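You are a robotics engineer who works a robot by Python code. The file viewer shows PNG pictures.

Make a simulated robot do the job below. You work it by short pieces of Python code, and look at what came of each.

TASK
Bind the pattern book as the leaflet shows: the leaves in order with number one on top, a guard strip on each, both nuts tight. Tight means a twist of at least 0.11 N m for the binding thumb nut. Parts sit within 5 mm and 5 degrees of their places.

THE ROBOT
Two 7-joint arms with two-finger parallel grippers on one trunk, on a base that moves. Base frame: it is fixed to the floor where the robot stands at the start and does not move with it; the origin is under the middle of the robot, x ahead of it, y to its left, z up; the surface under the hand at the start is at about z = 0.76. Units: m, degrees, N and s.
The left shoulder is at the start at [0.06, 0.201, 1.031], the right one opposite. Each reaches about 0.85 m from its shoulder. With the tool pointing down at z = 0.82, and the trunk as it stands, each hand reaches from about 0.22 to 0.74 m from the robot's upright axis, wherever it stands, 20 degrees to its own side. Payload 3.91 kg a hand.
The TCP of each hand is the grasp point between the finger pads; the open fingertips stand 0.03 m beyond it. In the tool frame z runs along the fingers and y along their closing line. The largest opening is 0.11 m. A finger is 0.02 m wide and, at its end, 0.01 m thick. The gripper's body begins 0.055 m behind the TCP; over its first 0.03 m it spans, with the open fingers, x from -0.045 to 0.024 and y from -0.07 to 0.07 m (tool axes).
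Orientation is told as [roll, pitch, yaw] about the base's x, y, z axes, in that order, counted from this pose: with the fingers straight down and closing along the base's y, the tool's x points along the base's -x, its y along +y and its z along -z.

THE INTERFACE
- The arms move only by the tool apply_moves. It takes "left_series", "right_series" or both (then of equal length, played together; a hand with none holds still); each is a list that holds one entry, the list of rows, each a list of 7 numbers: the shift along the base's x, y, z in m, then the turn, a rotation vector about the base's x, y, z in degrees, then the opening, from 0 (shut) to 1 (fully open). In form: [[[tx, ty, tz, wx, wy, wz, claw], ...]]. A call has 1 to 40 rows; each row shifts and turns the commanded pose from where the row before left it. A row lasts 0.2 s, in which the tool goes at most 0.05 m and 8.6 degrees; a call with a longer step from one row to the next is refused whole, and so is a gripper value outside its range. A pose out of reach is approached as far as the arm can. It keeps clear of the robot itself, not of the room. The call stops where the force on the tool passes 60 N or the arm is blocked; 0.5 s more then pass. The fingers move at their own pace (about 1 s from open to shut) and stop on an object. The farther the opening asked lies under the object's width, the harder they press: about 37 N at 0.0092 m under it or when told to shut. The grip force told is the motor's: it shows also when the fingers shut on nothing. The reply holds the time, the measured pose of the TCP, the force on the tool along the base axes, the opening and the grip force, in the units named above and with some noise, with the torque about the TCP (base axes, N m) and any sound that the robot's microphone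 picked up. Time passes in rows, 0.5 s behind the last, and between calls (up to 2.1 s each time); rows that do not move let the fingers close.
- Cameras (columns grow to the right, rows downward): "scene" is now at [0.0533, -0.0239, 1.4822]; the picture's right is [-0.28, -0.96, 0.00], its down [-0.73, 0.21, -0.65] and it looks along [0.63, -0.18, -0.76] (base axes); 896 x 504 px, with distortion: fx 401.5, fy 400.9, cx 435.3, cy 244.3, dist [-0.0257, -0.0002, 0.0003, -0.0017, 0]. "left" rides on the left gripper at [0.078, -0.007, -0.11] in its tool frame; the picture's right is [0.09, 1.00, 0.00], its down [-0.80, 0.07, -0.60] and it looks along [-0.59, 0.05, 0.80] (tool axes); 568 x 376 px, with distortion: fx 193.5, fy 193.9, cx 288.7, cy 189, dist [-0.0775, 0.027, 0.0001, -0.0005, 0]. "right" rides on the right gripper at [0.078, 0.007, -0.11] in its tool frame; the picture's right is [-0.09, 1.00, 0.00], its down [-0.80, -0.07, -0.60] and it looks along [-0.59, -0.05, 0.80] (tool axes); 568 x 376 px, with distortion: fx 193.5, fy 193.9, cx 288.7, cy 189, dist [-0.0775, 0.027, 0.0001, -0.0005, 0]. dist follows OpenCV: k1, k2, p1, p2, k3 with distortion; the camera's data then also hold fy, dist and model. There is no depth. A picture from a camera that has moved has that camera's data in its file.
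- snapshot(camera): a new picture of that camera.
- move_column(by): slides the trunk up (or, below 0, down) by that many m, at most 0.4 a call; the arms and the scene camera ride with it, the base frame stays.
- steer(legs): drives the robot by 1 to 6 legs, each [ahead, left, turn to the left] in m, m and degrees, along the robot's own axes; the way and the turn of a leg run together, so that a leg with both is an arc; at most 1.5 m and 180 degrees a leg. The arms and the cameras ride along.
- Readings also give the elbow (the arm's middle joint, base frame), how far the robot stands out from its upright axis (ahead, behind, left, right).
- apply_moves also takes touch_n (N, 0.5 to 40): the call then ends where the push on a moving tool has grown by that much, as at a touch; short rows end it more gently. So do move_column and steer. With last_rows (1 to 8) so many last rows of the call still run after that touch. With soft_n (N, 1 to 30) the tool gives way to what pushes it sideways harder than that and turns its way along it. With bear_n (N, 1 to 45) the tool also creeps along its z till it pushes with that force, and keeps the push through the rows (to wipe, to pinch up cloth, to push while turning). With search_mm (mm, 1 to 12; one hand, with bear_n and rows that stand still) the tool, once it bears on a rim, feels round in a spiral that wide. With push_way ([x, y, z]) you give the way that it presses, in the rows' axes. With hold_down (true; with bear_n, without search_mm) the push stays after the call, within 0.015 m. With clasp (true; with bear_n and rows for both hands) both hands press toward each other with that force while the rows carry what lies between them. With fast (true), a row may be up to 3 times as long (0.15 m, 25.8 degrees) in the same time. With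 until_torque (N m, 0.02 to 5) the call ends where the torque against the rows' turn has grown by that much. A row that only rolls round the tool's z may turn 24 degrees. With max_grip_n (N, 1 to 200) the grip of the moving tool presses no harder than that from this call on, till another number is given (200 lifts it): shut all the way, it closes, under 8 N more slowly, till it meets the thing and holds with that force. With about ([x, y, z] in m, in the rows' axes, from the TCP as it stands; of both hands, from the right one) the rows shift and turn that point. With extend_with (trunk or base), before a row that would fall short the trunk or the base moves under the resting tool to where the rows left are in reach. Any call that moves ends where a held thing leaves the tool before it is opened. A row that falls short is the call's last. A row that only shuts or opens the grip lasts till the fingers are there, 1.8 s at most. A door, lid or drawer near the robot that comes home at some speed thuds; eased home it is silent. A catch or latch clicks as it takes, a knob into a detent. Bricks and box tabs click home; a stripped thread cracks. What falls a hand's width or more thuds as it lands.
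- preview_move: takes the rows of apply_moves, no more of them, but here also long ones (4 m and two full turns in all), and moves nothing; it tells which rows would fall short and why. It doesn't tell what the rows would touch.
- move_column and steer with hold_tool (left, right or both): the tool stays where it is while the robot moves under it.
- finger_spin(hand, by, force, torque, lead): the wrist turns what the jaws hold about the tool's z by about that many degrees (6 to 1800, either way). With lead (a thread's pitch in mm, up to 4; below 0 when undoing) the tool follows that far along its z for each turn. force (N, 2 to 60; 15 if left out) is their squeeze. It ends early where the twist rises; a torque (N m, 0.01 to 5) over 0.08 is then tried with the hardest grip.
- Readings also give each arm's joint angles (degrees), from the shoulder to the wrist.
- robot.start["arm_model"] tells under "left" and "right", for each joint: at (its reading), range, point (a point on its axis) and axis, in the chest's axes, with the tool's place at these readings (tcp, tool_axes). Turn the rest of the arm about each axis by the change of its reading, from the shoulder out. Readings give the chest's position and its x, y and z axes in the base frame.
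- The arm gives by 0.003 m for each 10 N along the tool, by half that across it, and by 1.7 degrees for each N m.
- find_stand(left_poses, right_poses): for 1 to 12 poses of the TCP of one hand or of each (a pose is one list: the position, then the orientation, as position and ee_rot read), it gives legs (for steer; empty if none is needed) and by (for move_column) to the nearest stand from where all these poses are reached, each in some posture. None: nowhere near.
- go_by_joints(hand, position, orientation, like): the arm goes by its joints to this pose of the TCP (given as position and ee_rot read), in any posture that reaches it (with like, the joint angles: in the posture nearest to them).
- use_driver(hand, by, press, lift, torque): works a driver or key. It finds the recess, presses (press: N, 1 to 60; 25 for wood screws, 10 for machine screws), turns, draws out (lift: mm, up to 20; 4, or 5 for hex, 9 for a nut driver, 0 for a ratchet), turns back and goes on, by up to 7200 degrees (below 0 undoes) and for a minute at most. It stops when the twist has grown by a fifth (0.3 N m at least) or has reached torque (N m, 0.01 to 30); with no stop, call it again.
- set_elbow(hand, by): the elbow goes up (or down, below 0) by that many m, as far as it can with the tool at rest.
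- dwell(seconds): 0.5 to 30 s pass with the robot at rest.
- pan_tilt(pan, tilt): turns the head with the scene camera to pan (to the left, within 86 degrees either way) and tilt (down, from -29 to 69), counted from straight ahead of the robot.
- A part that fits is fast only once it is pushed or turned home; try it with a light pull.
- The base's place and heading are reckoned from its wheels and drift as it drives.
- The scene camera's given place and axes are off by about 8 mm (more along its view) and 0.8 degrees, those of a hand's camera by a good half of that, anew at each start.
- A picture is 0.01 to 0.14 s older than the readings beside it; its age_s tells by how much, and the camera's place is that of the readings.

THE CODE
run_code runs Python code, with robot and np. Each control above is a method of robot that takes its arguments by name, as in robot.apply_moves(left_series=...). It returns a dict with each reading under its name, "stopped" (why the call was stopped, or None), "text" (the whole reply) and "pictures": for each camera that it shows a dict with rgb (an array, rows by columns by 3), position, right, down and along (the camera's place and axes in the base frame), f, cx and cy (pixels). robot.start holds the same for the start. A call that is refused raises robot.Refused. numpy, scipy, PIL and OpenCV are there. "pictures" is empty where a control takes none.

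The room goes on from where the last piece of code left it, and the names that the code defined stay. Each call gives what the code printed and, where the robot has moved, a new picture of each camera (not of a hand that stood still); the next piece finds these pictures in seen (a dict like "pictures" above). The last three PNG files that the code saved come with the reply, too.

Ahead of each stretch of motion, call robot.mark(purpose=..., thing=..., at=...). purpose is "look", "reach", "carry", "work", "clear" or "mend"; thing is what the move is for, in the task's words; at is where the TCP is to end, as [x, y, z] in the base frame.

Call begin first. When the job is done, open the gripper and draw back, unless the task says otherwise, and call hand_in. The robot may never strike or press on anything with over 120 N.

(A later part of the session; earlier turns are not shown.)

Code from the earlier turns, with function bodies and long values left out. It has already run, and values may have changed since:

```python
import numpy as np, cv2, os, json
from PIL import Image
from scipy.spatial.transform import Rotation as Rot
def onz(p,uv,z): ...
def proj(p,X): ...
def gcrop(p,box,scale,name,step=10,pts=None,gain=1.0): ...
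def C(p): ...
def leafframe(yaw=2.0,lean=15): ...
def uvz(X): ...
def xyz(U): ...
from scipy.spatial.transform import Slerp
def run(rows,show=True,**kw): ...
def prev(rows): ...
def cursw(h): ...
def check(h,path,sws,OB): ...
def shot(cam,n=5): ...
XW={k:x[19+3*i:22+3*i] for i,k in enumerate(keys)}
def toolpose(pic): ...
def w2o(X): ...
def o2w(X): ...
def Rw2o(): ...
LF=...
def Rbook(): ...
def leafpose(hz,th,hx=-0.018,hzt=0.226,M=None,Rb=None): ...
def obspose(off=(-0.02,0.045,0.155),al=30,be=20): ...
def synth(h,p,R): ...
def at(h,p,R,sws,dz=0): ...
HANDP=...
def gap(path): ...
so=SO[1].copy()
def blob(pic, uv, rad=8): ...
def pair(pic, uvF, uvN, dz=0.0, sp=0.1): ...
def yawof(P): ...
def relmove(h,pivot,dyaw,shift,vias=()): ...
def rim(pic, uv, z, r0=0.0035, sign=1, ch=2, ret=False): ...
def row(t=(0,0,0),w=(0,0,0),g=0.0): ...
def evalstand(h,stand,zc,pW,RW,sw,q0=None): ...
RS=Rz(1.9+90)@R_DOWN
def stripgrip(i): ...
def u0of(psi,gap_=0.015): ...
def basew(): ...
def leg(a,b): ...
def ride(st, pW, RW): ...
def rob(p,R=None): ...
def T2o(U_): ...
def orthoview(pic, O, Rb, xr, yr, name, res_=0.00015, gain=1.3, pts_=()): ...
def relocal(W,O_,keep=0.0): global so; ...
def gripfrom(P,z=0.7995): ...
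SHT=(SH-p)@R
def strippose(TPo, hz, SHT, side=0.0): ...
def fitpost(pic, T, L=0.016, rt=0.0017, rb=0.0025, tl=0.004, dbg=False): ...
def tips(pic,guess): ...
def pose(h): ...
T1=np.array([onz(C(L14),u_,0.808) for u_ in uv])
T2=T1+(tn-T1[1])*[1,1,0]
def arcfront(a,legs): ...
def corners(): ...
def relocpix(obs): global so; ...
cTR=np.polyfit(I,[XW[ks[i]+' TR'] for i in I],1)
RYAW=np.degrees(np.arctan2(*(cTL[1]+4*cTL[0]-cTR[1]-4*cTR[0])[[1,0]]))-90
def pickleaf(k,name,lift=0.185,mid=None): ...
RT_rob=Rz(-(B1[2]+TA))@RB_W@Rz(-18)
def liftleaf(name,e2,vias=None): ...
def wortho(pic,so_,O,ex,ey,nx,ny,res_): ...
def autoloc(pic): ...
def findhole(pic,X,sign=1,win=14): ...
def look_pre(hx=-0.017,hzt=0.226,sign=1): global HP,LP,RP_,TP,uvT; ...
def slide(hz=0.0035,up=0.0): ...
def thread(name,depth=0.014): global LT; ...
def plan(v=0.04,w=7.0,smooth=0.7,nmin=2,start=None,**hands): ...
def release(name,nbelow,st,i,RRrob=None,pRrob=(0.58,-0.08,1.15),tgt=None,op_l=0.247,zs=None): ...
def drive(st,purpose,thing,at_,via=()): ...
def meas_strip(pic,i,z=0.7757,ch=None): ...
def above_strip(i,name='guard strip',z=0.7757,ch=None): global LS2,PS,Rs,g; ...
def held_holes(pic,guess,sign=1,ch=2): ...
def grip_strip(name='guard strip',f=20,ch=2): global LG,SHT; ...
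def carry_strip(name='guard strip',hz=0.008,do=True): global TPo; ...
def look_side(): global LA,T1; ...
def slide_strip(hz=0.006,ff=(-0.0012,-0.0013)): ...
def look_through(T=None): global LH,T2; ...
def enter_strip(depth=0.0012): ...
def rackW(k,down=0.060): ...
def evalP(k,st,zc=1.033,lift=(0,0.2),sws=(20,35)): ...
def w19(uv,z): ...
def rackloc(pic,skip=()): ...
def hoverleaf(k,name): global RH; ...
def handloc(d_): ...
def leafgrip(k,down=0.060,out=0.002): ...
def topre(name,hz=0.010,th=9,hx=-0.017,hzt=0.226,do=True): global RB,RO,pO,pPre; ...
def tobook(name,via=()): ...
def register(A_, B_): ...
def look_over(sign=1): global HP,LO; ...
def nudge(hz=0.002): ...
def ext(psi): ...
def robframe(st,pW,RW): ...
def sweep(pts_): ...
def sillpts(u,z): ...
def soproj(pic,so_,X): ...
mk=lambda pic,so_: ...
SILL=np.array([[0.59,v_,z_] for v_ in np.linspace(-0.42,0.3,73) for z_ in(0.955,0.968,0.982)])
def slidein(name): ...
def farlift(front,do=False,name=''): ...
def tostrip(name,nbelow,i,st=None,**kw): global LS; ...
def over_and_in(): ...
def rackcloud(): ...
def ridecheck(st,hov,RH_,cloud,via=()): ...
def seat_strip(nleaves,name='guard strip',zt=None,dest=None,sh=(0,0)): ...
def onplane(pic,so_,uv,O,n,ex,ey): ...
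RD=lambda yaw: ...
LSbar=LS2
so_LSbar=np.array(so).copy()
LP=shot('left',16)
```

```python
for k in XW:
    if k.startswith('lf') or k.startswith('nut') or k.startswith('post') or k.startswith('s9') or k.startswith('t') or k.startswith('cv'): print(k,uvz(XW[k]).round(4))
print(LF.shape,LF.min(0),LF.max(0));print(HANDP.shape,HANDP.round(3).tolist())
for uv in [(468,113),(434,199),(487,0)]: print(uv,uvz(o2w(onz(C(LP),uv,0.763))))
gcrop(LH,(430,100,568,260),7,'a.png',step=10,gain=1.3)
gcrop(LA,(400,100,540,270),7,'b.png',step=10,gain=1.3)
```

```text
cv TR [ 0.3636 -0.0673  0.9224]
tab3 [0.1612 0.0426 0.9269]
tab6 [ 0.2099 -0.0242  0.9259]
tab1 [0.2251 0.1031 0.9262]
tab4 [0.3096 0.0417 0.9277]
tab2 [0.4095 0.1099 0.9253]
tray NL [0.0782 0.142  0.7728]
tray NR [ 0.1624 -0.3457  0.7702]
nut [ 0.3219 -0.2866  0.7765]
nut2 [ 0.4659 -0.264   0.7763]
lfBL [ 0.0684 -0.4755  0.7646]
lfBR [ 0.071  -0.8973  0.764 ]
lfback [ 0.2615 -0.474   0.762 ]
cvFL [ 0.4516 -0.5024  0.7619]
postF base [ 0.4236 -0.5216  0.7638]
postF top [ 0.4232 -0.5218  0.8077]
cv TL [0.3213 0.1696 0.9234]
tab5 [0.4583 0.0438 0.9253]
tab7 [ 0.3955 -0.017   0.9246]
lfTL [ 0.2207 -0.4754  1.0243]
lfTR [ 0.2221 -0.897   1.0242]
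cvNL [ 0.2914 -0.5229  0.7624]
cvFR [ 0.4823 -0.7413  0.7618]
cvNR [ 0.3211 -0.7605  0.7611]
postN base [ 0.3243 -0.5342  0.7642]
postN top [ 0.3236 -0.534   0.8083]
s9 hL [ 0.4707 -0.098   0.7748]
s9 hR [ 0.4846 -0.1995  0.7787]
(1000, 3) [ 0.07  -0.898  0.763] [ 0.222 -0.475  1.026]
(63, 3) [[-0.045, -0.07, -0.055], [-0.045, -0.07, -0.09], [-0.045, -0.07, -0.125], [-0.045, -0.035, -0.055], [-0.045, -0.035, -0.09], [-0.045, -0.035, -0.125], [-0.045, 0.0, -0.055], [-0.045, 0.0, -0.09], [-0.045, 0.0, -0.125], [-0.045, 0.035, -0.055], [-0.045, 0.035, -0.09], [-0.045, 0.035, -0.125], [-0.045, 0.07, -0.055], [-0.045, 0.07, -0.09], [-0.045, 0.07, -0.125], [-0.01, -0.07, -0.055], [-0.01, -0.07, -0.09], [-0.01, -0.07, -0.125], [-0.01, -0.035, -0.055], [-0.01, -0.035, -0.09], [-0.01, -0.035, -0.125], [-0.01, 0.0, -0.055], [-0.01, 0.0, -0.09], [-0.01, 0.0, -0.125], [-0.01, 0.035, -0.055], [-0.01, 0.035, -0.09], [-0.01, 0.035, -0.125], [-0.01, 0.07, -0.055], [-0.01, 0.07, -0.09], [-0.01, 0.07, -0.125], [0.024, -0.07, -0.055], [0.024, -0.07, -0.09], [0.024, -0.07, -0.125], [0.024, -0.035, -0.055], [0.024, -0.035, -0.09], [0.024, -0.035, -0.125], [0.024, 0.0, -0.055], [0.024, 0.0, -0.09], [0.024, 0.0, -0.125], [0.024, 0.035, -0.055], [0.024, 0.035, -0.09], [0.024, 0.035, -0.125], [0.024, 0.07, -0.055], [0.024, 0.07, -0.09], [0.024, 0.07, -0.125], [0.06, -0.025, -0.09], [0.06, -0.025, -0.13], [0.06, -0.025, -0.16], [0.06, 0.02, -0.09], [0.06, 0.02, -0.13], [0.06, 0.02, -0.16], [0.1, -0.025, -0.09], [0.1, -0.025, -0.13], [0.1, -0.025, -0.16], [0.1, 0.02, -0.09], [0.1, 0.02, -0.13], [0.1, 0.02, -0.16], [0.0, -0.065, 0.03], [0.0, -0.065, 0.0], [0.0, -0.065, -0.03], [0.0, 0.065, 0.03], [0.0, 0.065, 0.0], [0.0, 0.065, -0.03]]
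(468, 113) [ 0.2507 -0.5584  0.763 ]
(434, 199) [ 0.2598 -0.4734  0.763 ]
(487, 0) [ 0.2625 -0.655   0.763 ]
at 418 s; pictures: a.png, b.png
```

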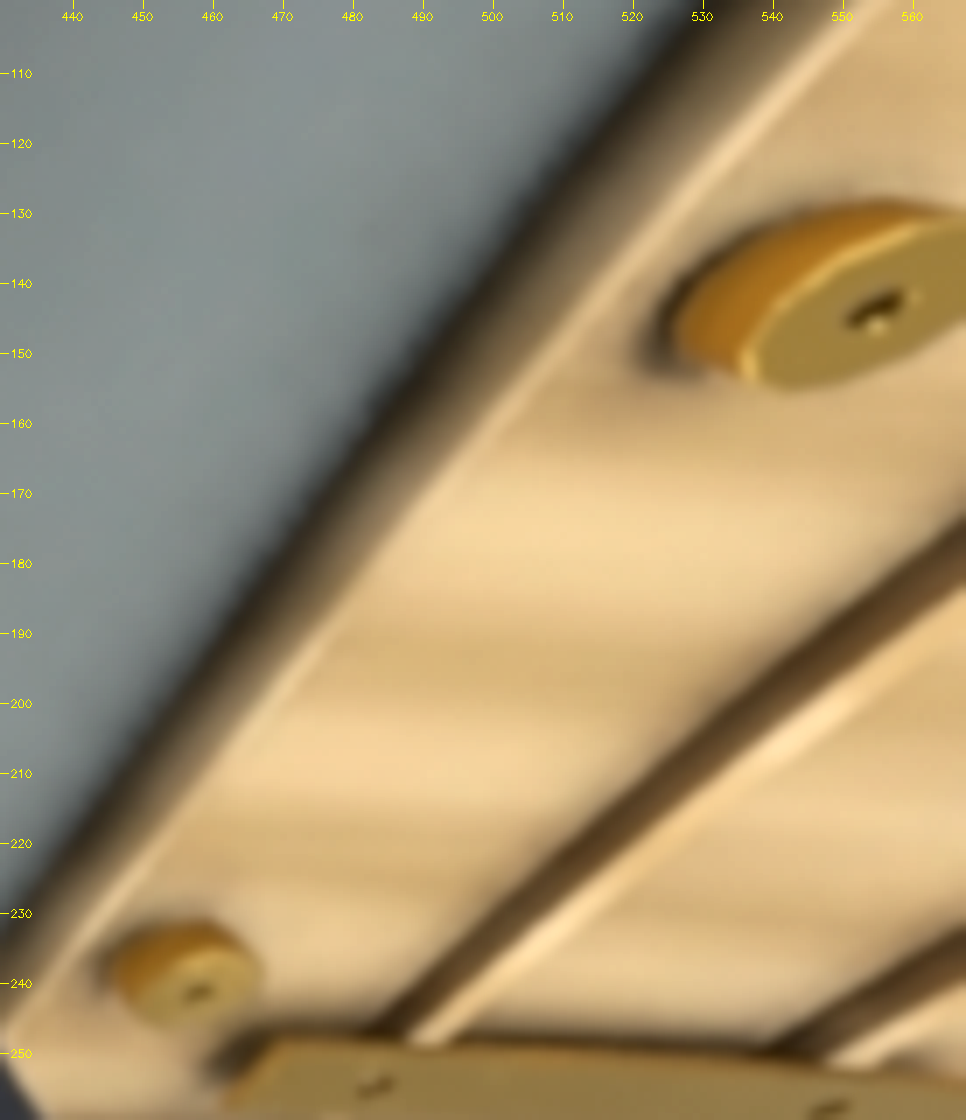

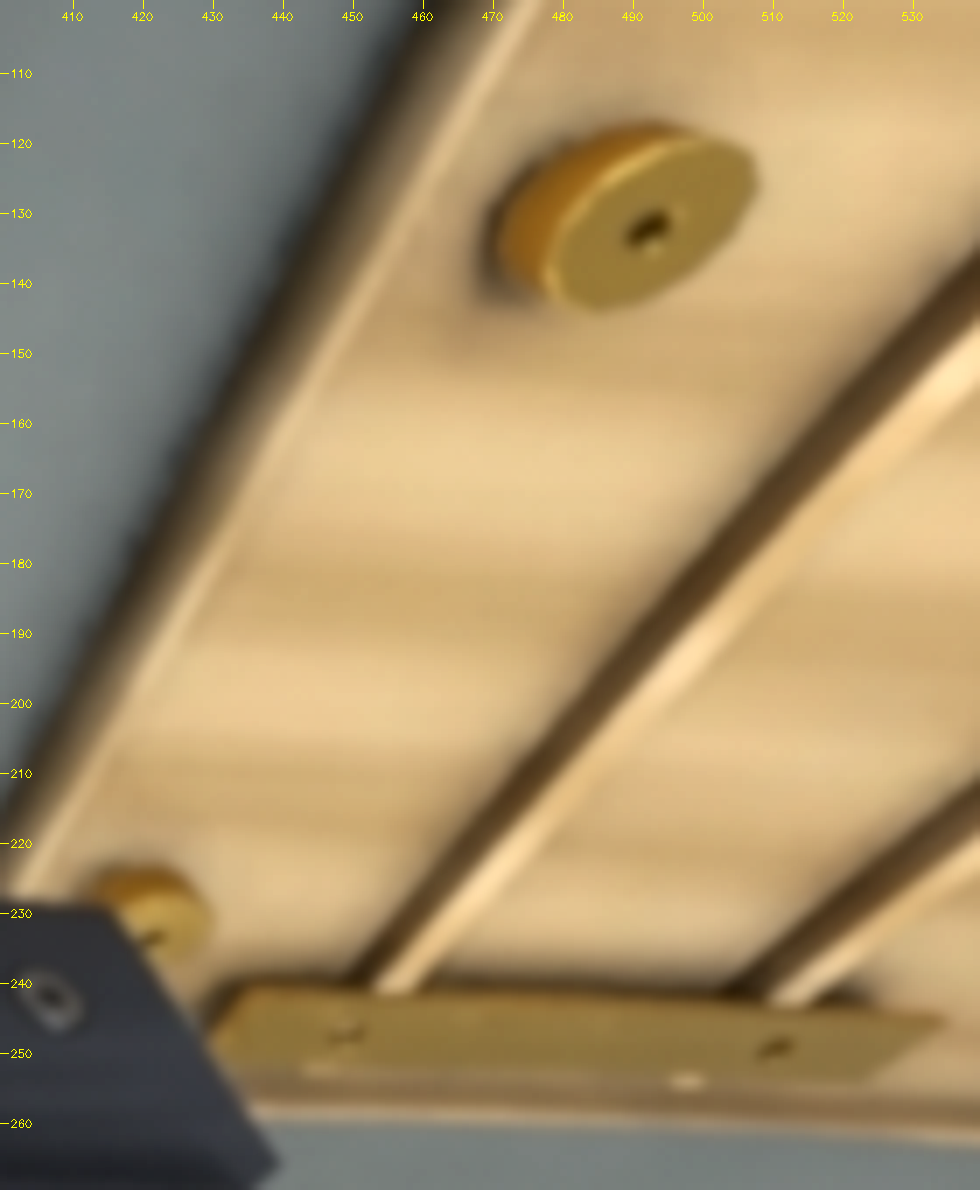

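```python
print([j_['range'] for j_ in robot.start['arm_model']['left']['joints']] if 'joints' in robot.start['arm_model']['left'] else robot.start['arm_model']['left'])
# bar from the close picture at the last strip
so_keep=np.array(so).copy()
hs=[rim(LSbar,uv,0.776,ch=0) for uv in [(247.5,184.5),(243.5,68)]];print(hs)
so[:]=so_LSbar
Pb=o2w(np.array([onz(C(LSbar),h_,0.7757) for h_ in hs]));print('bar',Pb,np.linalg.norm(Pb[0]-Pb[1]),XW['s9 hL'],XW['s9 hR'],XW['s8 hL'],XW['s8 hR'])
so[:]=so_keep
PN,PF=XW['postN top'],XW['postF top']
T_={'bar':(stripgrip(9),91),'barh':(stripgrip(9)+[0,0,0.11],91),'barpl':(np.array([0.682,-0.575,0.825]),-1),'nutN':(XW['nut']*[1,1,0]+[0,0,.797],-20),'nutF':(XW['nut2']*[1,1,0]+[0,0,.797],0),'nutFh':(XW['nut2']*[1,1,0]+[0,0,.87],0),'postN':(PN*[1,1,0]+[0,0,.825],-45),'postF':(PF*[1,1,0]+[0,0,.825],-1)}
for st in [(-0.291,-0.45,-36),(-0.295,-0.43,-42),(-0.295,-0.39,-42),(-0.295,-0.40,-50),(-0.291,-0.40,-36)]:
    print(st,round(ext(st[2])+st[0],3),arcfront(basew(),[leg(basew(),np.array(st))])[0])
    for k,(p_,y_) in T_.items():
        q,e,cl=evalstand('left',st,1.03,p_,RD(y_),6,[20,60,-15,50,-7,60,y_]);print('   ',k,q.round(0),round(e,2),cl.round(3))
```

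```text
{'at': [-2.67, 13.03, -6.18, 94.95, -19.64, 71.9, 2.78], 'range': [[-129.0, 129.0], [-84.0, 118.0], [-147.0, 147.0], [2.0, 152.0], [-164.0, 164.0], [-115.0, 115.0], [-172.0, 172.0]], 'point': [[0.0588, 0.1464, -0.1509], [0.0586, 0.2016, 0.0003], [0.0813, 0.2345, 0.0935], [0.1343, 0.3112, 0.3109], [0.2291, 0.3066, 0.2801], [0.4307, 0.2968, 0.2145], [0.4308, 0.2968, 0.1445]], 'axis': [[-0.0013, 0.3431, 0.9393], [0.0471, 0.9383, -0.3426], [-0.224, -0.3244, -0.9191], [-0.058, 0.9458, -0.3197], [-0.95, 0.0462, 0.309], [0.0486, 0.9988, 0.0], [-0.0017, 0.0001, 1.0]], 'slides': [False, False, False, False, False, False, False], 'tcp': [0.431, 0.2968, 0.0095], 'tool_axes': [[-1.0, 0.0, -0.0017], [0.0, 1.0, -0.0001], [0.0017, -0.0001, -1.0]]}
[array([246.7284, 183.5424]), array([243.3393,  67.8528])]
bar [[ 0.8164 -0.1609  0.7757]
 [ 0.8188 -0.2601  0.7757]] 0.09919007491774541 [ 0.8185 -0.1626  0.7748] [ 0.8181 -0.265   0.7787] [ 0.7779 -0.1631  0.774 ] [ 0.7807 -0.2645  0.7745]
(-0.291, -0.45, -36) 0.017 0.0174
    bar [51. 63. -7. 28. -6. 73. 83.] 0.0 [0.211 0.199 0.224 0.359]
    barh [49. 55. -8. 24. -6. 85. 83.] 0.0 [0.22  0.211 0.236 0.359]
    barpl [  6.  56. -16.  62.  -7.  58.  32.] 0.0 [0.138 0.119 0.051 0.101]
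    nutN [ 29.  38. -15.  93. -10.  38.  -9.] 0.0 [0.24  0.236 0.151 0.145]
    nutF [ 36.  57. -11.  48.  -7.  63.   5.] 0.0 [0.176 0.159 0.171 0.253]
    nutFh [ 34.  51. -12.  47.  -6.  70.   5.] 0.0 [0.195 0.181 0.189 0.253]
    postN [ -1.  50. -18.  80.  -8.  48.  -6.] 0.0 [0.183 0.166 0.026 0.032]
    postF [  9.  60. -15.  52.  -7.  63.  30.] 0.0 [0.113 0.093 0.053 0.131]
(-0.295, -0.43, -42) 0.017 0.0166
    bar [57. 59. -5. 34. -6. 70. 83.] 0.0 [0.214 0.205 0.23  0.359]
    barh [55. 51. -6. 30. -6. 82. 83.] 0.0 [0.225 0.22  0.245 0.359]
    barpl [ 11.  53. -16.  65.  -7.  56.  33.] 0.0 [0.142 0.123 0.055 0.101]
    nutN [ 36.  35. -14.  95. -10.  37.  -9.] 0.0 [0.239 0.238 0.152 0.145]
    nutF [42. 54. -9. 51. -7. 61.  6.] 0.0 [0.18  0.165 0.176 0.253]
    nutFh [ 40.  47. -11.  51.  -6.  68.   5.] 0.0 [0.199 0.187 0.194 0.253]
    postN [  4.  47. -18.  82.  -8.  47.  -5.] 0.0 [0.183 0.168 0.028 0.032]
    postF [ 14.  57. -15.  55.  -7.  61.  31.] 0.0 [0.118 0.098 0.058 0.131]
(-0.295, -0.39, -42) 0.017 0.0166
    bar [53. 57. -6. 40. -7. 67. 87.] 0.0 [0.239 0.23  0.255 0.359]
    barh [50. 48. -8. 37. -6. 79. 87.] 0.0 [0.252 0.247 0.272 0.359]
    barpl [  8.  57. -16.  59.  -7.  59.  36.] 0.0 [0.138 0.118 0.05  0.101]
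    nutN [ 29.  36. -15.  95. -10.  37.  -3.] 0.0 [0.254 0.249 0.156 0.145]
    nutF [ 38.  54. -11.  52.  -7.  60.  10.] 0.0 [0.199 0.182 0.189 0.253]
    nutFh [ 35.  48. -12.  52.  -6.  67.   9.] 0.0 [0.218 0.204 0.207 0.253]
    postN [  1.  51. -18.  77.  -8.  50.  -2.] 0.0 [0.182 0.164 0.026 0.032]
    postF [ 11.  61. -15.  49.  -7.  65.  34.] 0.0 [0.112 0.092 0.052 0.131]
(-0.295, -0.4, -50) 0.018 0.0175
    bar [66. 54. -2. 42. -7. 66. 84.] 0.0 [0.218 0.216 0.241 0.359]
    barh [64. 45. -3. 39. -6. 78. 83.] 0.0 [0.231 0.233 0.258 0.359]
    barpl [ 17.  49. -16.  68.  -7.  55.  34.] 0.0 [0.146 0.129 0.06  0.101]
    nutN [ 45.  32. -11.  98. -10.  35.  -8.] 0.0 [0.237 0.242 0.153 0.145]
    nutF [51. 49. -7. 57. -7. 58.  6.] 0.0 [0.185 0.174 0.183 0.253]
    nutFh [48. 43. -9. 56. -7. 65.  6.] 0.0 [0.204 0.198 0.202 0.253]
    postN [ 10.  43. -18.  85.  -8.  46.  -4.] 0.0 [0.182 0.171 0.03  0.032]
    postF [ 20.  53. -15.  59.  -7.  59.  32.] 0.0 [0.125 0.106 0.065 0.131]
(-0.291, -0.4, -36) 0.017 0.0174
    bar [46. 60. -8. 37. -6. 69. 88.] 0.0 [0.243 0.23  0.255 0.359]
    barh [ 43.  52. -10.  33.  -6.  80.  87.] 0.0 [0.255 0.246 0.271 0.359]
    barpl [  2.  61. -16.  55.  -7.  62.  36.] 0.0 [0.132 0.112 0.045 0.101]
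    nutN [ 22.  39. -17.  93. -10.  38.  -3.] 0.0 [0.258 0.25  0.156 0.145]
    nutF [ 31.  58. -12.  49.  -7.  62.  10.] 0.0 [0.199 0.18  0.188 0.253]
    nutFh [ 28.  51. -13.  48.  -6.  69.  10.] 0.0 [0.219 0.202 0.205 0.253]
    postN [ -5.  54. -17.  74.  -8.  52.  -2.] 0.0 [0.18  0.16  0.024 0.032]
    postF [  5.  66. -15.  44.  -7.  67.  34.] 0.0 [0.105 0.085 0.045 0.131]
at 418 s; pictures: none, as the robot has not moved
```

```python
XW['s9 hL'],XW['s9 hR']=Pb[0]+[0,0.0005,0],Pb[1]
B9=(-0.295,-0.40,-42)
p,R=pose('right');back=-R[:,2];og=0.30
pre=[row(g=og*.3),row(g=og*.65),row(g=og),row(0.006*back,g=og),row(0.014*back,g=og),row(0.02*back,g=og)]
hov=stripgrip(9)+[0,-0.005,0.12]
pLh,RLh=ride(B9,hov,RS);pRt,RRt=rob((0.55,-0.14,1.16),RT_rob)
pl_,Rl=pose('left');p1=p+0.04*back
Rm=Slerp([0,1],Rot.from_matrix([Rl,RLh]))(0.3).as_matrix();Rm2=Slerp([0,1],Rot.from_matrix([R,RRt]))(0.55).as_matrix()
rows,path=plan(start={'right':(p1,R,og)},left=[(T2o([0.32,-0.36,0.915]),Rm,0.7),(pLh,RLh,0.247)],right=[(p1+0.01*back+[0,0,0.06],R,og),(p1+[-0.02,0,0.24],Rm2,0.7),(pRt,RRt,1.0)])
OB=w2o(xyz(LF));check('left',path,(10,),OB);check('right',path,(25,32),OB)
print('path uv',uvz(o2w(path['left'][0][::3])).round(3).tolist())
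e1w,e2w,nw=leafframe(RYAW,14.6)
DIV=uvz(np.array([cTR[1]+i*cTR[0]-0.06*e2w-a*e1w for i in range(9) for a in np.linspace(0.03,0.2,8)]));print(DIV.max(0))
print(ridecheck(B9,hov,RS,DIV),ridecheck(B9,hov,RS,SILL)[0])
rows={'left':[row(g=1.0)]*len(pre)+rows['left'],'right':pre+rows['right']};t=prev(rows);print(len(rows['left']))
```

```text
left sw 10 clear [0.145 0.125 0.033 0.083 0.093] err 0.0 qmin [ 13.  41. -11.  36. -10.  63.  50.] qmax [54. 65. -2. 58. 30. 80. 87.]
  right sw 25 clear [0.098 0.078 0.09  0.12  0.115] err 0.0 qmin [  7.  33.   5.  37.  57.  80. 146.] qmax [ 13.  84.   7.  72.  57.  87. 153.]
  right sw 32 clear [0.108 0.088 0.099 0.12  0.115] err 0.0 qmin [ 10.  34.  11.  37.  50.  77. 148.] qmax [ 20.  85.  18.  72.  51.  83. 155.]
path uv [[0.385, -0.459, 0.839], [0.347, -0.402, 0.883], [0.284, -0.324, 0.915], [0.205, -0.247, 0.917], [0.127, -0.17, 0.918], [0.048, -0.092, 0.919]]
[0.452  0.1486 0.8589]
(np.float64(0.031), [[0.017, -0.062, 0.92], [0.134, -0.039, 0.92], [0.253, -0.044, 0.92], [0.369, -0.075, 0.92], [0.474, -0.131, 0.92]]) 0.044
preview: every row is in reach
23
at 418 s; pictures: scene
```

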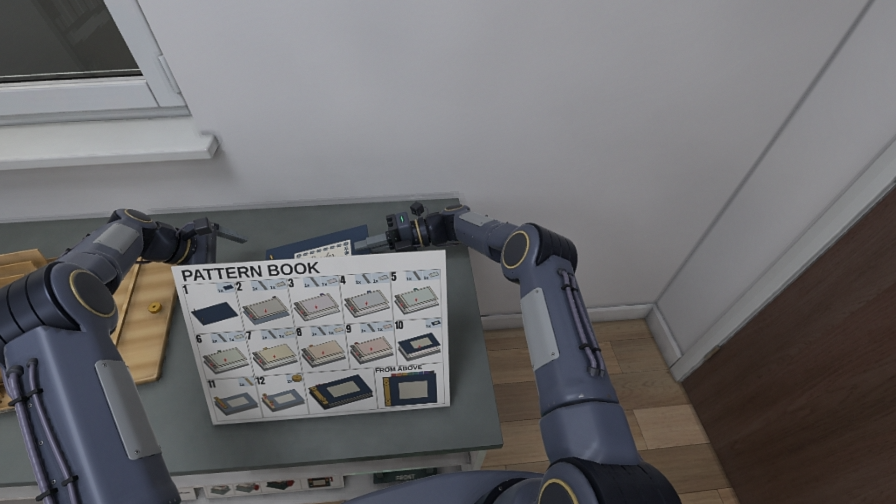

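```python
hov=xyz(uvz(stripgrip(9))+[-0.025,-0.02,0.135])
pLh,RLh=ride(B9,hov,RS)
rows,path=plan(start={'right':(p1,R,og)},left=[(T2o([0.32,-0.36,0.92]),Rm,0.7),(pLh,RLh,0.247)],right=[(p1+0.01*back+[0,0,0.06],R,og),(p1+[-0.02,0,0.24],Rm2,0.7),(pRt,RRt,1.0)])
print(ridecheck(B9,hov,RS,DIV),ridecheck(B9,hov,RS,SILL)[0])
rows={'left':[row(g=1.0)]*len(pre)+rows['left'],'right':pre+rows['right']};t=prev(rows);assert 'every row' in t['text']
robot.mark(purpose='clear',thing='front cover',at=list(map(float,pRt)))
r=run(rows);assert r['stopped'] is None
print(sweep([basew(),B9]),arcfront(basew(),[leg(basew(),np.array(B9))]))
Rr_=shot('right',6);gcrop(Rr_,(368,20,568,220),5,'b.png',gain=1.5)
```

```text
(np.float64(0.046), [[0.013, -0.091, 0.935], [0.123, -0.067, 0.935], [0.237, -0.068, 0.935], [0.347, -0.095, 0.935], [0.448, -0.146, 0.935]]) 0.069
preview: every row is in reach
t 424.8 stopped: None base [-0.0321, -0.7931, 0.2] chest z 1.032
  l [0.3465, -0.106, 0.9348] [0.2, 0.3, 141.8] F [-0.2, -0.3, 0.0] T [0.0, -0.04, 0.01] op 0.0271 0.0 q [36.9, 43.1, -38.8, 49.2, 17.3, 76.2, 76.9] elb [0.2135, -0.3826, 1.2156]
  r [0.5189, -0.9299, 1.1623] [-80.1, 17.7, -177.9] F [0.7, 0.5, -0.7] T [-0.01, -0.01, -0.01] op 0.1077 0.1 q [17.6, 33.8, 15.3, 72.2, 52.5, 83.9, 147.9] elb [0.2136, -1.1467, 1.276]
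  >> left joints allow a turn about the tool's z of: [270.0, -100.0]
  >> right joints allow a turn about the tool's z of: [20.0, -360.0]
0.074 (np.float64(0.0166), array([ -0.295,  -0.4  , -42.   ]))
at 425 s; pictures: scene, right, left, b.png
```

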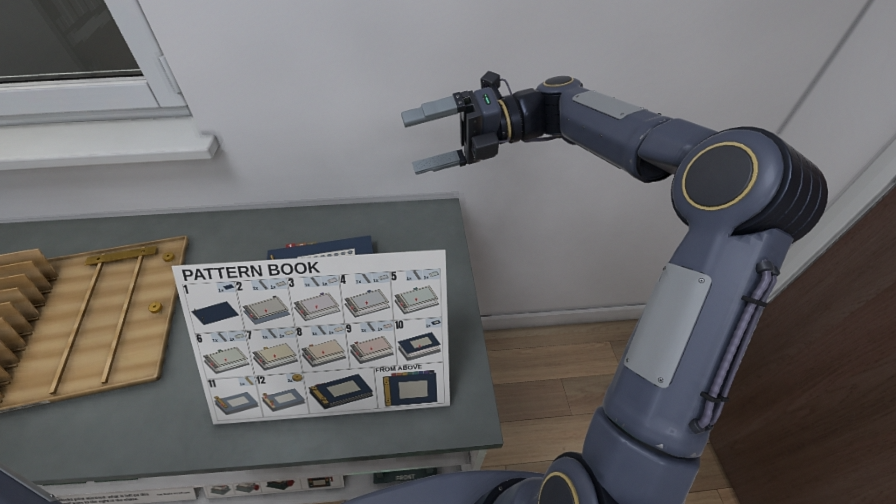

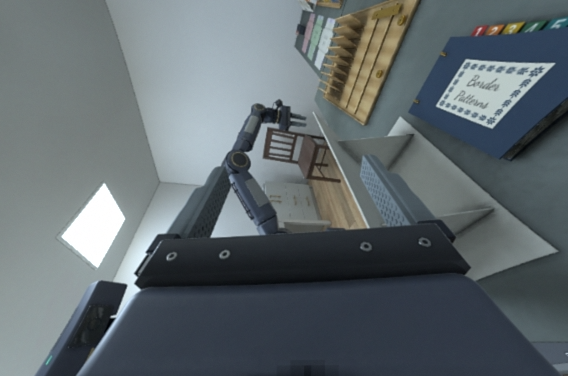

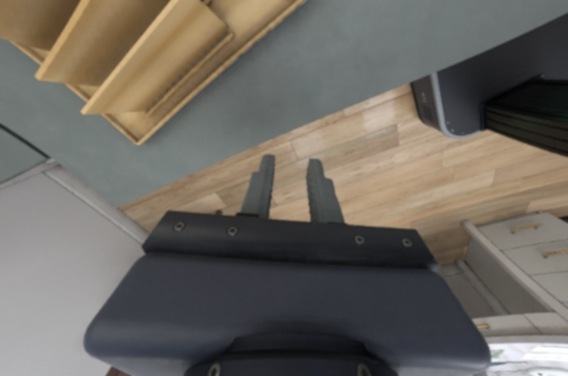

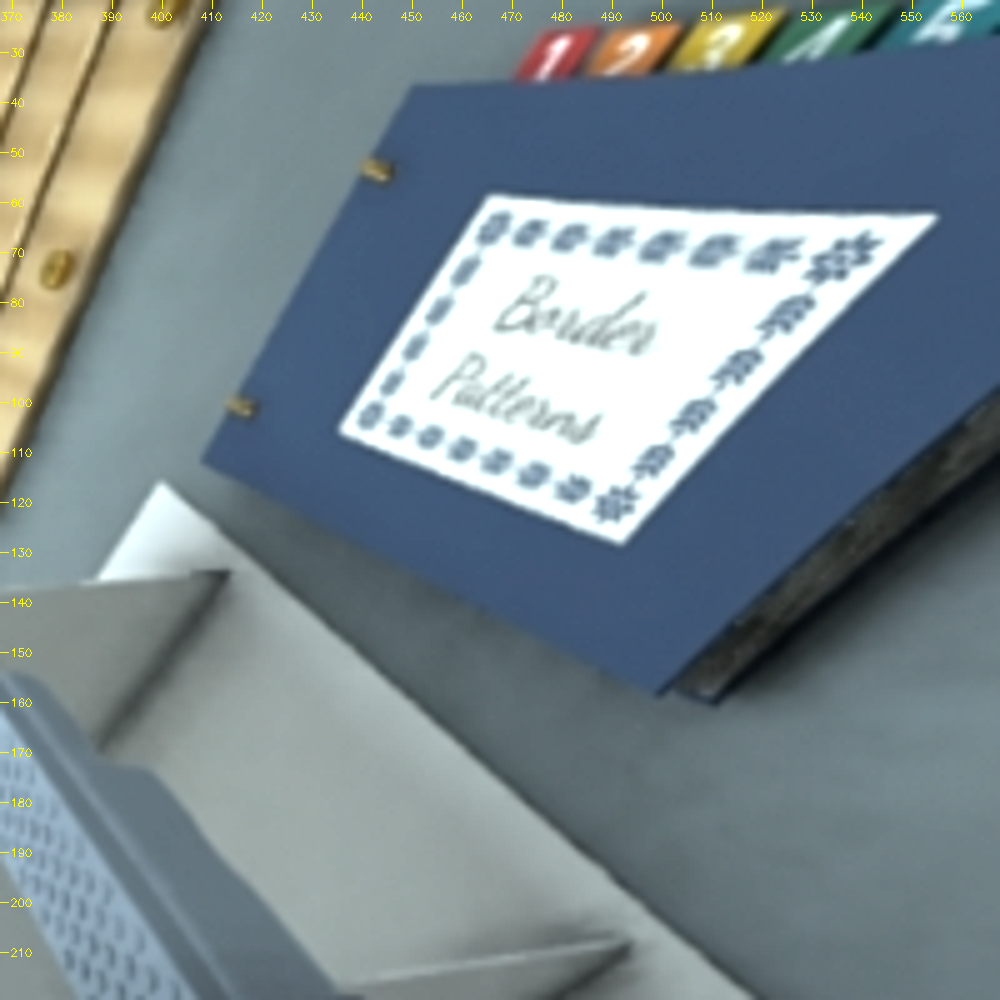

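```python
Rgus=Rr_;so_gus=np.array(so).copy()
r=drive(B9,'reach','brass bar',w2o(stripgrip(9)));assert r['stopped'] is None
autoloc(shot('scene'));LS=shot('left',10)
PS=meas_strip(LS,9,0.7757,0)
gcrop(LS,(200,20,380,220),5,'a.png',pts=proj(C(LS),PS),gain=1.2)
```

```text
[[-0.172, 0.416, -51.766]] (np.float64(0.0166), array([ -0.295,  -0.4  , -42.   ]))
t 427.8 stopped: None base [-0.0063, -0.3662, -50.9] chest z 1.0324
  l [0.7672, -0.2241, 0.9336] [0.2, 0.3, 90.9] F [-0.4, 0.3, -0.1] T [0.0, -0.02, 0.01] op 0.0271 0.0 q [36.9, 43.1, -38.9, 49.1, 17.3, 76.3, 76.9] elb [0.4688, -0.2946, 1.2141]
  r [0.2369, -0.8753, 1.1615] [-80.3, 17.7, 131.2] F [0.5, -0.4, -0.5] T [-0.02, -0.01, 0.01] op 0.1077 0.1 q [17.6, 33.8, 15.3, 72.2, 52.5, 83.9, 147.9] elb [-0.1256, -0.7747, 1.2757]
[ -0.2929  -0.407  -41.3338]
15 patches
base [ -0.2925  -0.4065 -41.8726] moved by [ 0.0004  0.0006 -0.5388] res [-0.3  0.2 -0.2  0.  -0.  -0.2 -0.3  0.1 -0.   0.   0.1 -0.1 -0.2  0.1  0.1  0.   0.2 -0.1 -0.1  0.1  0.1  0.   0.3 -0.2 -0.   0.1  0.2 -0.   0.4 -0.2]
strip [[0.793, -0.1797, 0.7757], [0.7941, -0.2798, 0.7757]] len 0.1001 yaw 90.67 vs model mm [[-0.9, -0.6], [-0.3, -1.0]]
at 428 s; pictures: scene, right, left, a.png
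```

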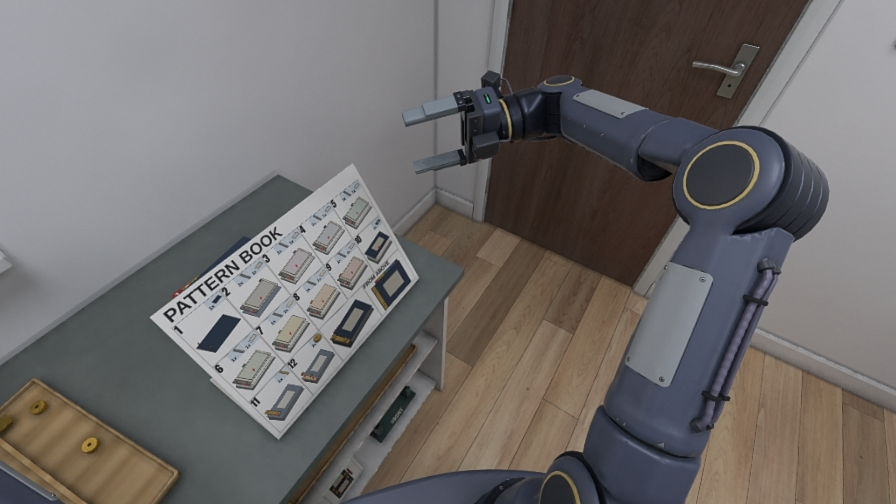

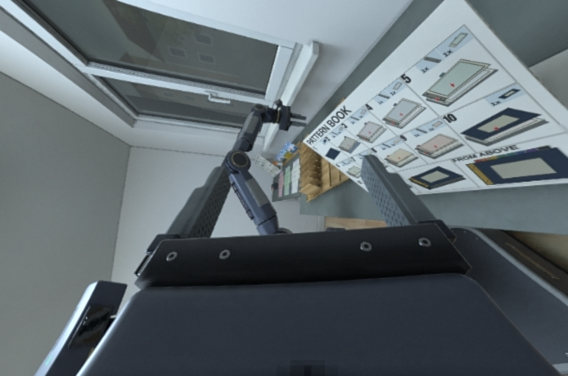

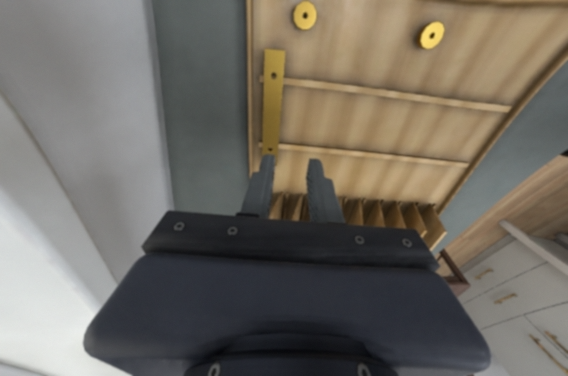

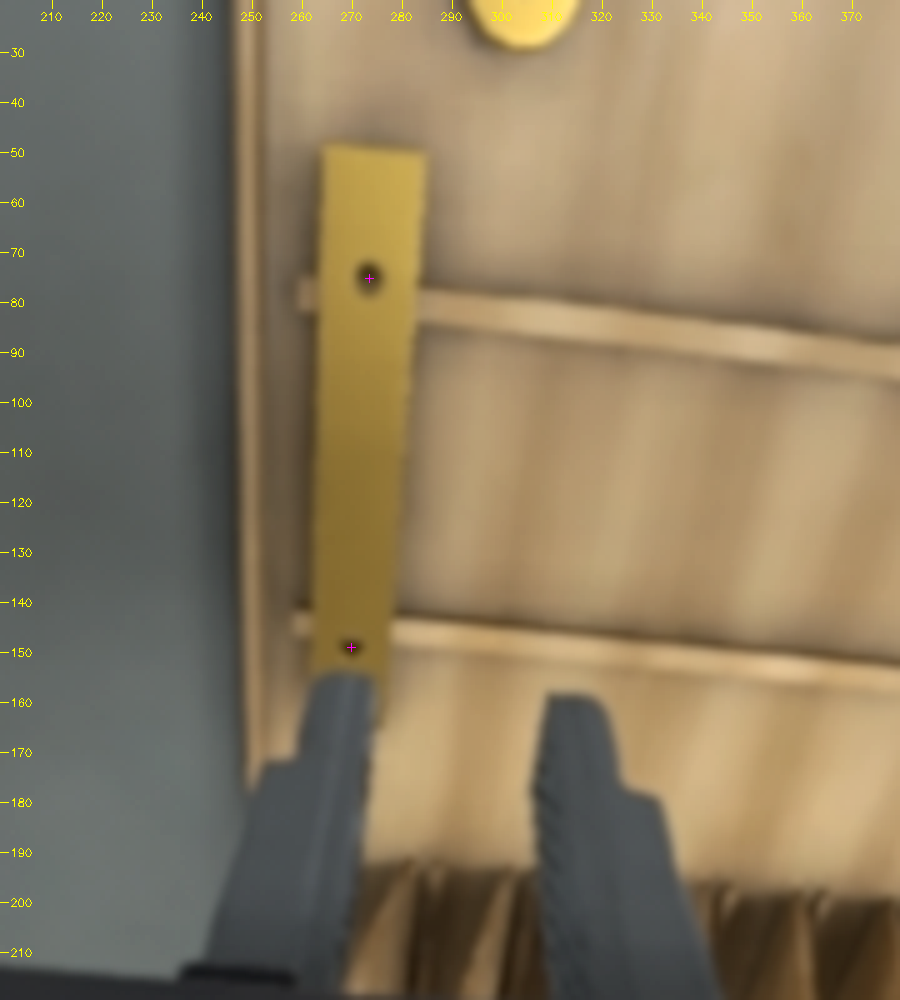

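```python
LSn=LS
above_strip(9,'brass bar',0.7757,0)
```

```text
strip [[0.793, -0.1797, 0.7757], [0.7941, -0.2798, 0.7757]] len 0.1001 yaw 90.67 vs model mm [[-0.9, -0.6], [-0.3, -1.0]]
t 430.1 stopped: None base [-0.0064, -0.3663, -50.9] chest z 1.0324
  l [0.7918, -0.2078, 0.8187] [0.2, 0.3, 90.9] F [0.0, 0.0, -0.1] T [0.01, 0.0, -0.01] op 0.0271 0.0 q [45.3, 57.1, -35.2, 41.0, 21.2, 69.5, 75.7] elb [0.5082, -0.2812, 1.1341]
  r [0.2369, -0.8755, 1.1614] [-80.3, 17.7, 131.2] F [0.8, -0.1, 0.2] T [0.0, 0.02, 0.01] op 0.1077 0.0 q [17.6, 33.8, 15.3, 72.2, 52.5, 83.9, 147.9] elb [-0.1256, -0.7747, 1.2757]
  >> left joints allow a turn about the tool's z of: [260.0, -100.0]
strip [[0.793, -0.1803, 0.7757], [0.7941, -0.2803, 0.7757]] len 0.1 yaw 90.61 vs model mm [[-0.8, -1.1], [-0.3, -1.4]]
left to go mm [  0.4  -0.3 -19.2] deg [ 0.24 -0.27 -0.16]
at 430 s; pictures: scene, left, a.png
```

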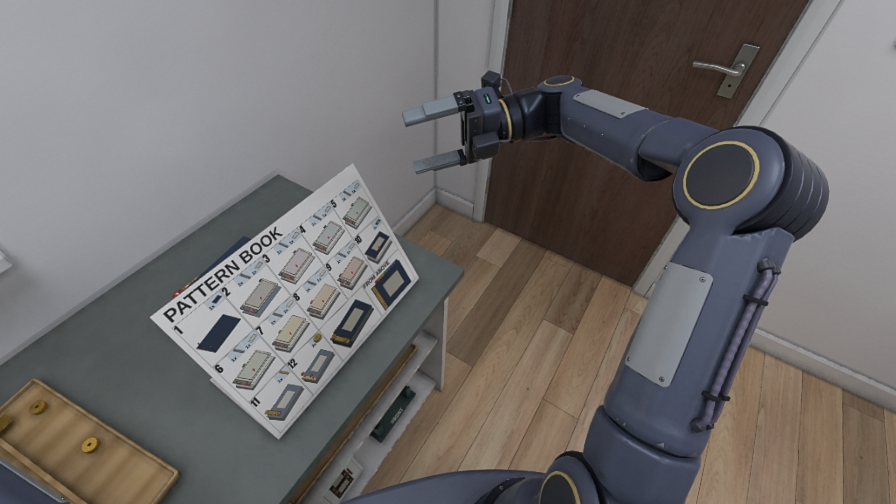

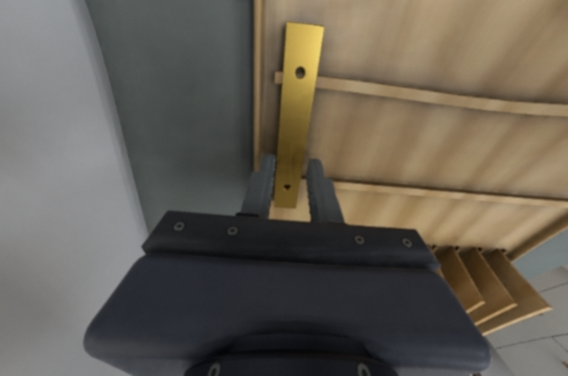

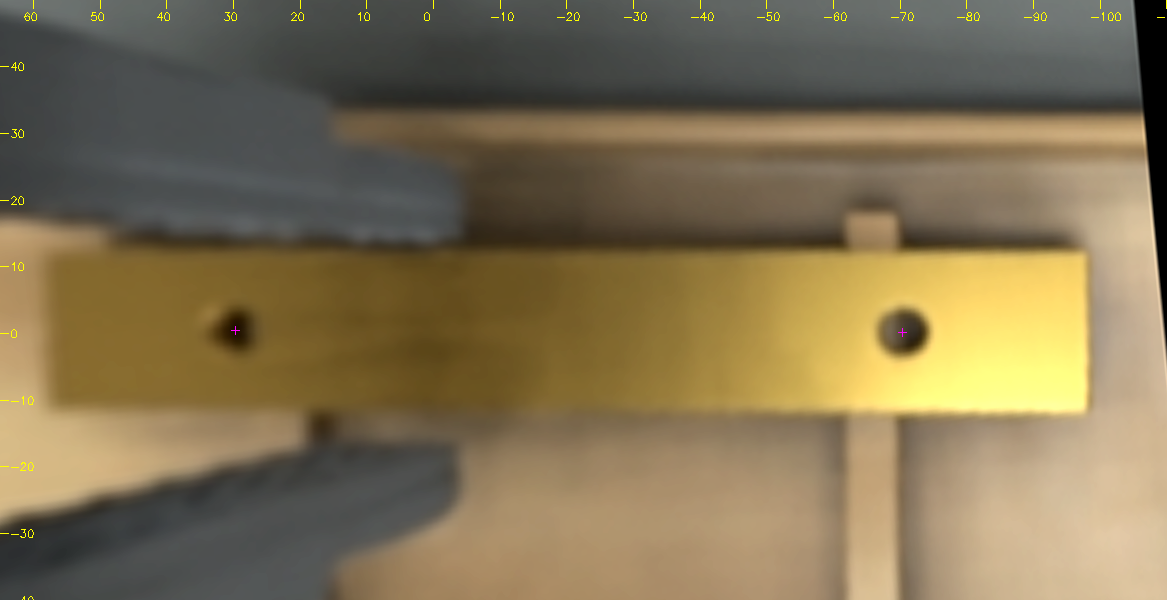

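```python
grip_strip('brass bar',f=28,ch=0);r=carry_strip('brass bar');look_side();print(cursw('left'))
```

```text
t 432.2 stopped: None base [-0.0064, -0.3663, -50.9] chest z 1.0323
  l [0.7937, -0.2097, 0.7977] [-0.4, -0.2, 90.5] F [1.4, -0.5, 0.5] T [0.03, 0.0, -0.03] op 0.0233 25.5 q [45.3, 58.6, -34.9, 41.7, 21.3, 66.5, 75.5] elb [0.5134, -0.2828, 1.124]
  r [0.237, -0.8755, 1.1613] [-80.3, 17.7, 131.2] F [-0.3, -0.5, 0.1] T [-0.01, 0.02, -0.01] op 0.1077 0.1 q [17.6, 33.8, 15.3, 72.2, 52.5, 83.9, 147.9] elb [-0.1256, -0.7747, 1.2757]
  >> left joints allow a turn about the tool's z of: [260.0, -100.0]
rim [([287.3, 200.1], np.float64(2.78), np.float64(0.11)), ([301.4, 76.6], np.float64(3.69), np.float64(0.12))]
holes in tool [[-0.0303, 0.0, 0.0223], [0.0697, -0.0003, 0.022]]
  left sw 10 clear [0.182 0.166 0.076 0.094 0.085] err 0.0 qmin [ 15.  42. -12.  41. -12.  54.  33.] qmax [ 56.  56.  -1.  72. -11.  69.  88.]
preview: every row is in reach
t 436.7 stopped: None base [-0.0064, -0.3663, -50.9] chest z 1.0318
  l [0.653, -0.5334, 0.8377] [0.4, 0.1, -2.0] F [0.0, 0.3, -1.4] T [-0.04, -0.03, 0.0] op 0.0233 25.2 q [9.3, 48.3, -21.3, 72.2, -3.7, 53.7, 28.1] elb [0.4385, -0.4071, 1.2289]
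  r [0.2342, -0.8767, 1.1615] [-80.4, 17.7, 131.1] F [-0.7, -0.4, -0.1] T [0.0, -0.02, 0.03] op 0.1077 0.0 q [17.6, 33.7, 15.3, 72.3, 52.5, 83.9, 147.9] elb [-0.1288, -0.7756, 1.277]
  >> left joints allow a turn about the tool's z of: [230.0, -170.0]
tips [[0.6821, -0.5922, 0.8076], [0.5821, -0.5887, 0.8076]] -2.01 vs model mm [[-0.7, 0.4, 0.0], [-0.1, 0.3, 0.0]]
2.73672686246355
at 437 s; pictures: scene, left, a.png
```

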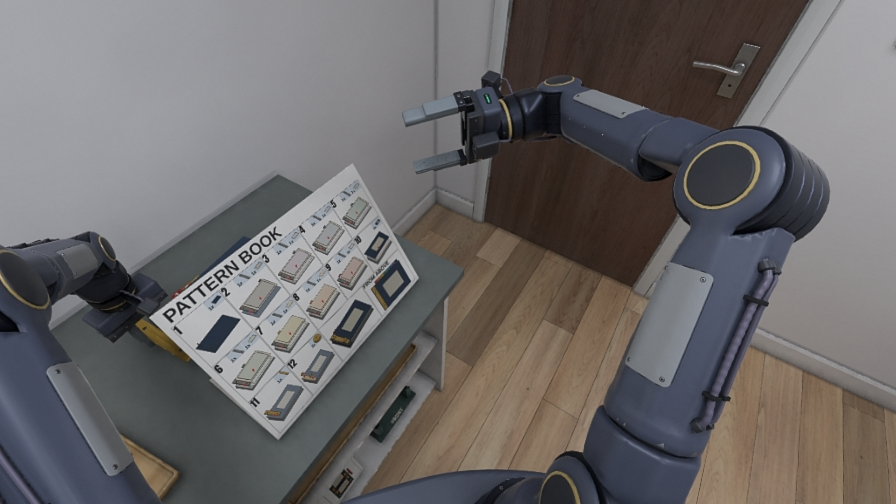

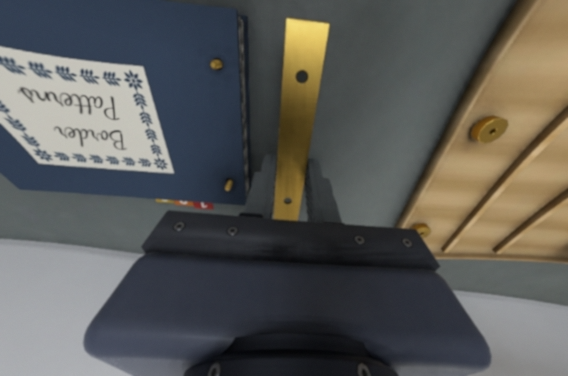

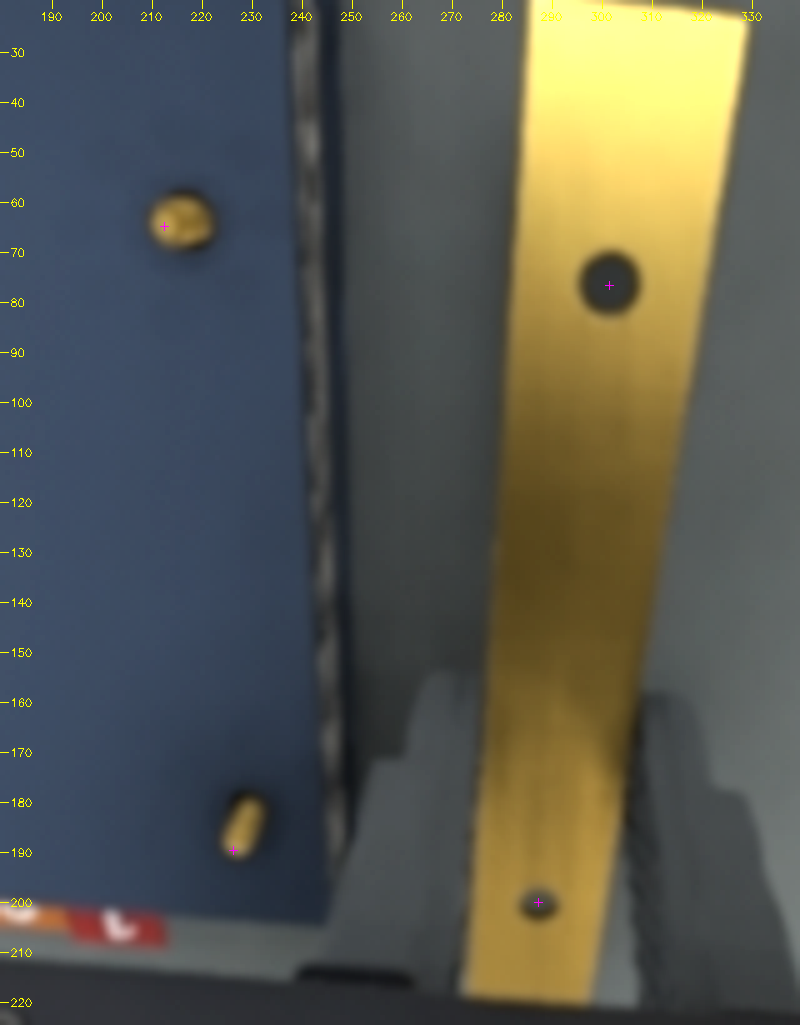

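```python
LAbar=LA
print('cover top',pair(LA,[229.6,182.3],[217.3,63.8]))
def look_bar(T=None):
    global LH,T2
    T=T1 if T is None else T
    LH=shot('left',10);p,R=toolpose(LH);Hh=p+SHT@R.T
    ch=cv2.GaussianBlur(LH['rgb'][...,0].astype(float),(0,0),.7);h_=proj(C(LH),Hh[1]);u,v=np.round(h_).astype(int)
    yy,xx=np.mgrid[v-8:v+9,u-8:u+9];M=np.hypot((xx-h_[0])/4.6,(yy-h_[1])/5.2)<1;w=ch[yy,xx];w=np.clip(w-(w[M].min()+w[M].max())/2,0,None)*M;c_=np.array([(w*xx).sum(),(w*yy).sum()])/w.sum()
    tn=onz(C(LH),c_,0.808);T2=T+(tn-T[1])*[1,1,0]
    print('holes-tips by arm mm',((Hh-T)*1e3).round(2).tolist(),'by sight',((Hh-T2)*1e3).round(2).tolist())
    A_=[]
    for X in Hh[::-1]:
        u,v=np.round(proj(C(LH),X)).astype(int);gcrop(LH,(u-18,v-18,u+18,v+18),14,'t.png',step=5,pts=np.r_[proj(C(LH),T),[c_]],gain=1.2);A_.append(np.array(Image.open('t.png')))
    os.remove('t.png');Image.fromarray(np.hstack(A_)).save('a.png')
r=slide_strip(ff=(0,0));look_bar()
```

```text
cover top [[ 0.6822 -0.592   0.7953]
 [ 0.5822 -0.5892  0.7953]]
t 437.9 stopped: None base [-0.0064, -0.3663, -50.9] chest z 1.0318
  l [0.6517, -0.5885, 0.8373] [0.1, -0.2, -2.5] F [-0.8, 0.0, -1.3] T [0.0, -0.02, 0.0] op 0.0233 25.4 q [5.8, 53.4, -20.7, 64.7, -3.2, 57.1, 32.3] elb [0.4304, -0.4378, 1.2098]
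  r [0.2342, -0.8767, 1.1615] [-80.4, 17.7, 131.1] F [0.1, 0.4, 0.6] T [0.04, -0.02, 0.03] op 0.1077 0.1 q [17.6, 33.6, 15.3, 72.3, 52.6, 83.9, 147.9] elb [-0.1288, -0.7756, 1.277]
  >> left joints allow a turn about the tool's z of: [230.0, -160.0]
holes-tips by arm mm [[0.01, 2.81, 6.85], [-0.24, 3.32, 6.68]] by sight [[0.01, 1.5, 6.85], [-0.24, 2.02, 6.68]]
at 438 s; pictures: scene, left, a.png
```

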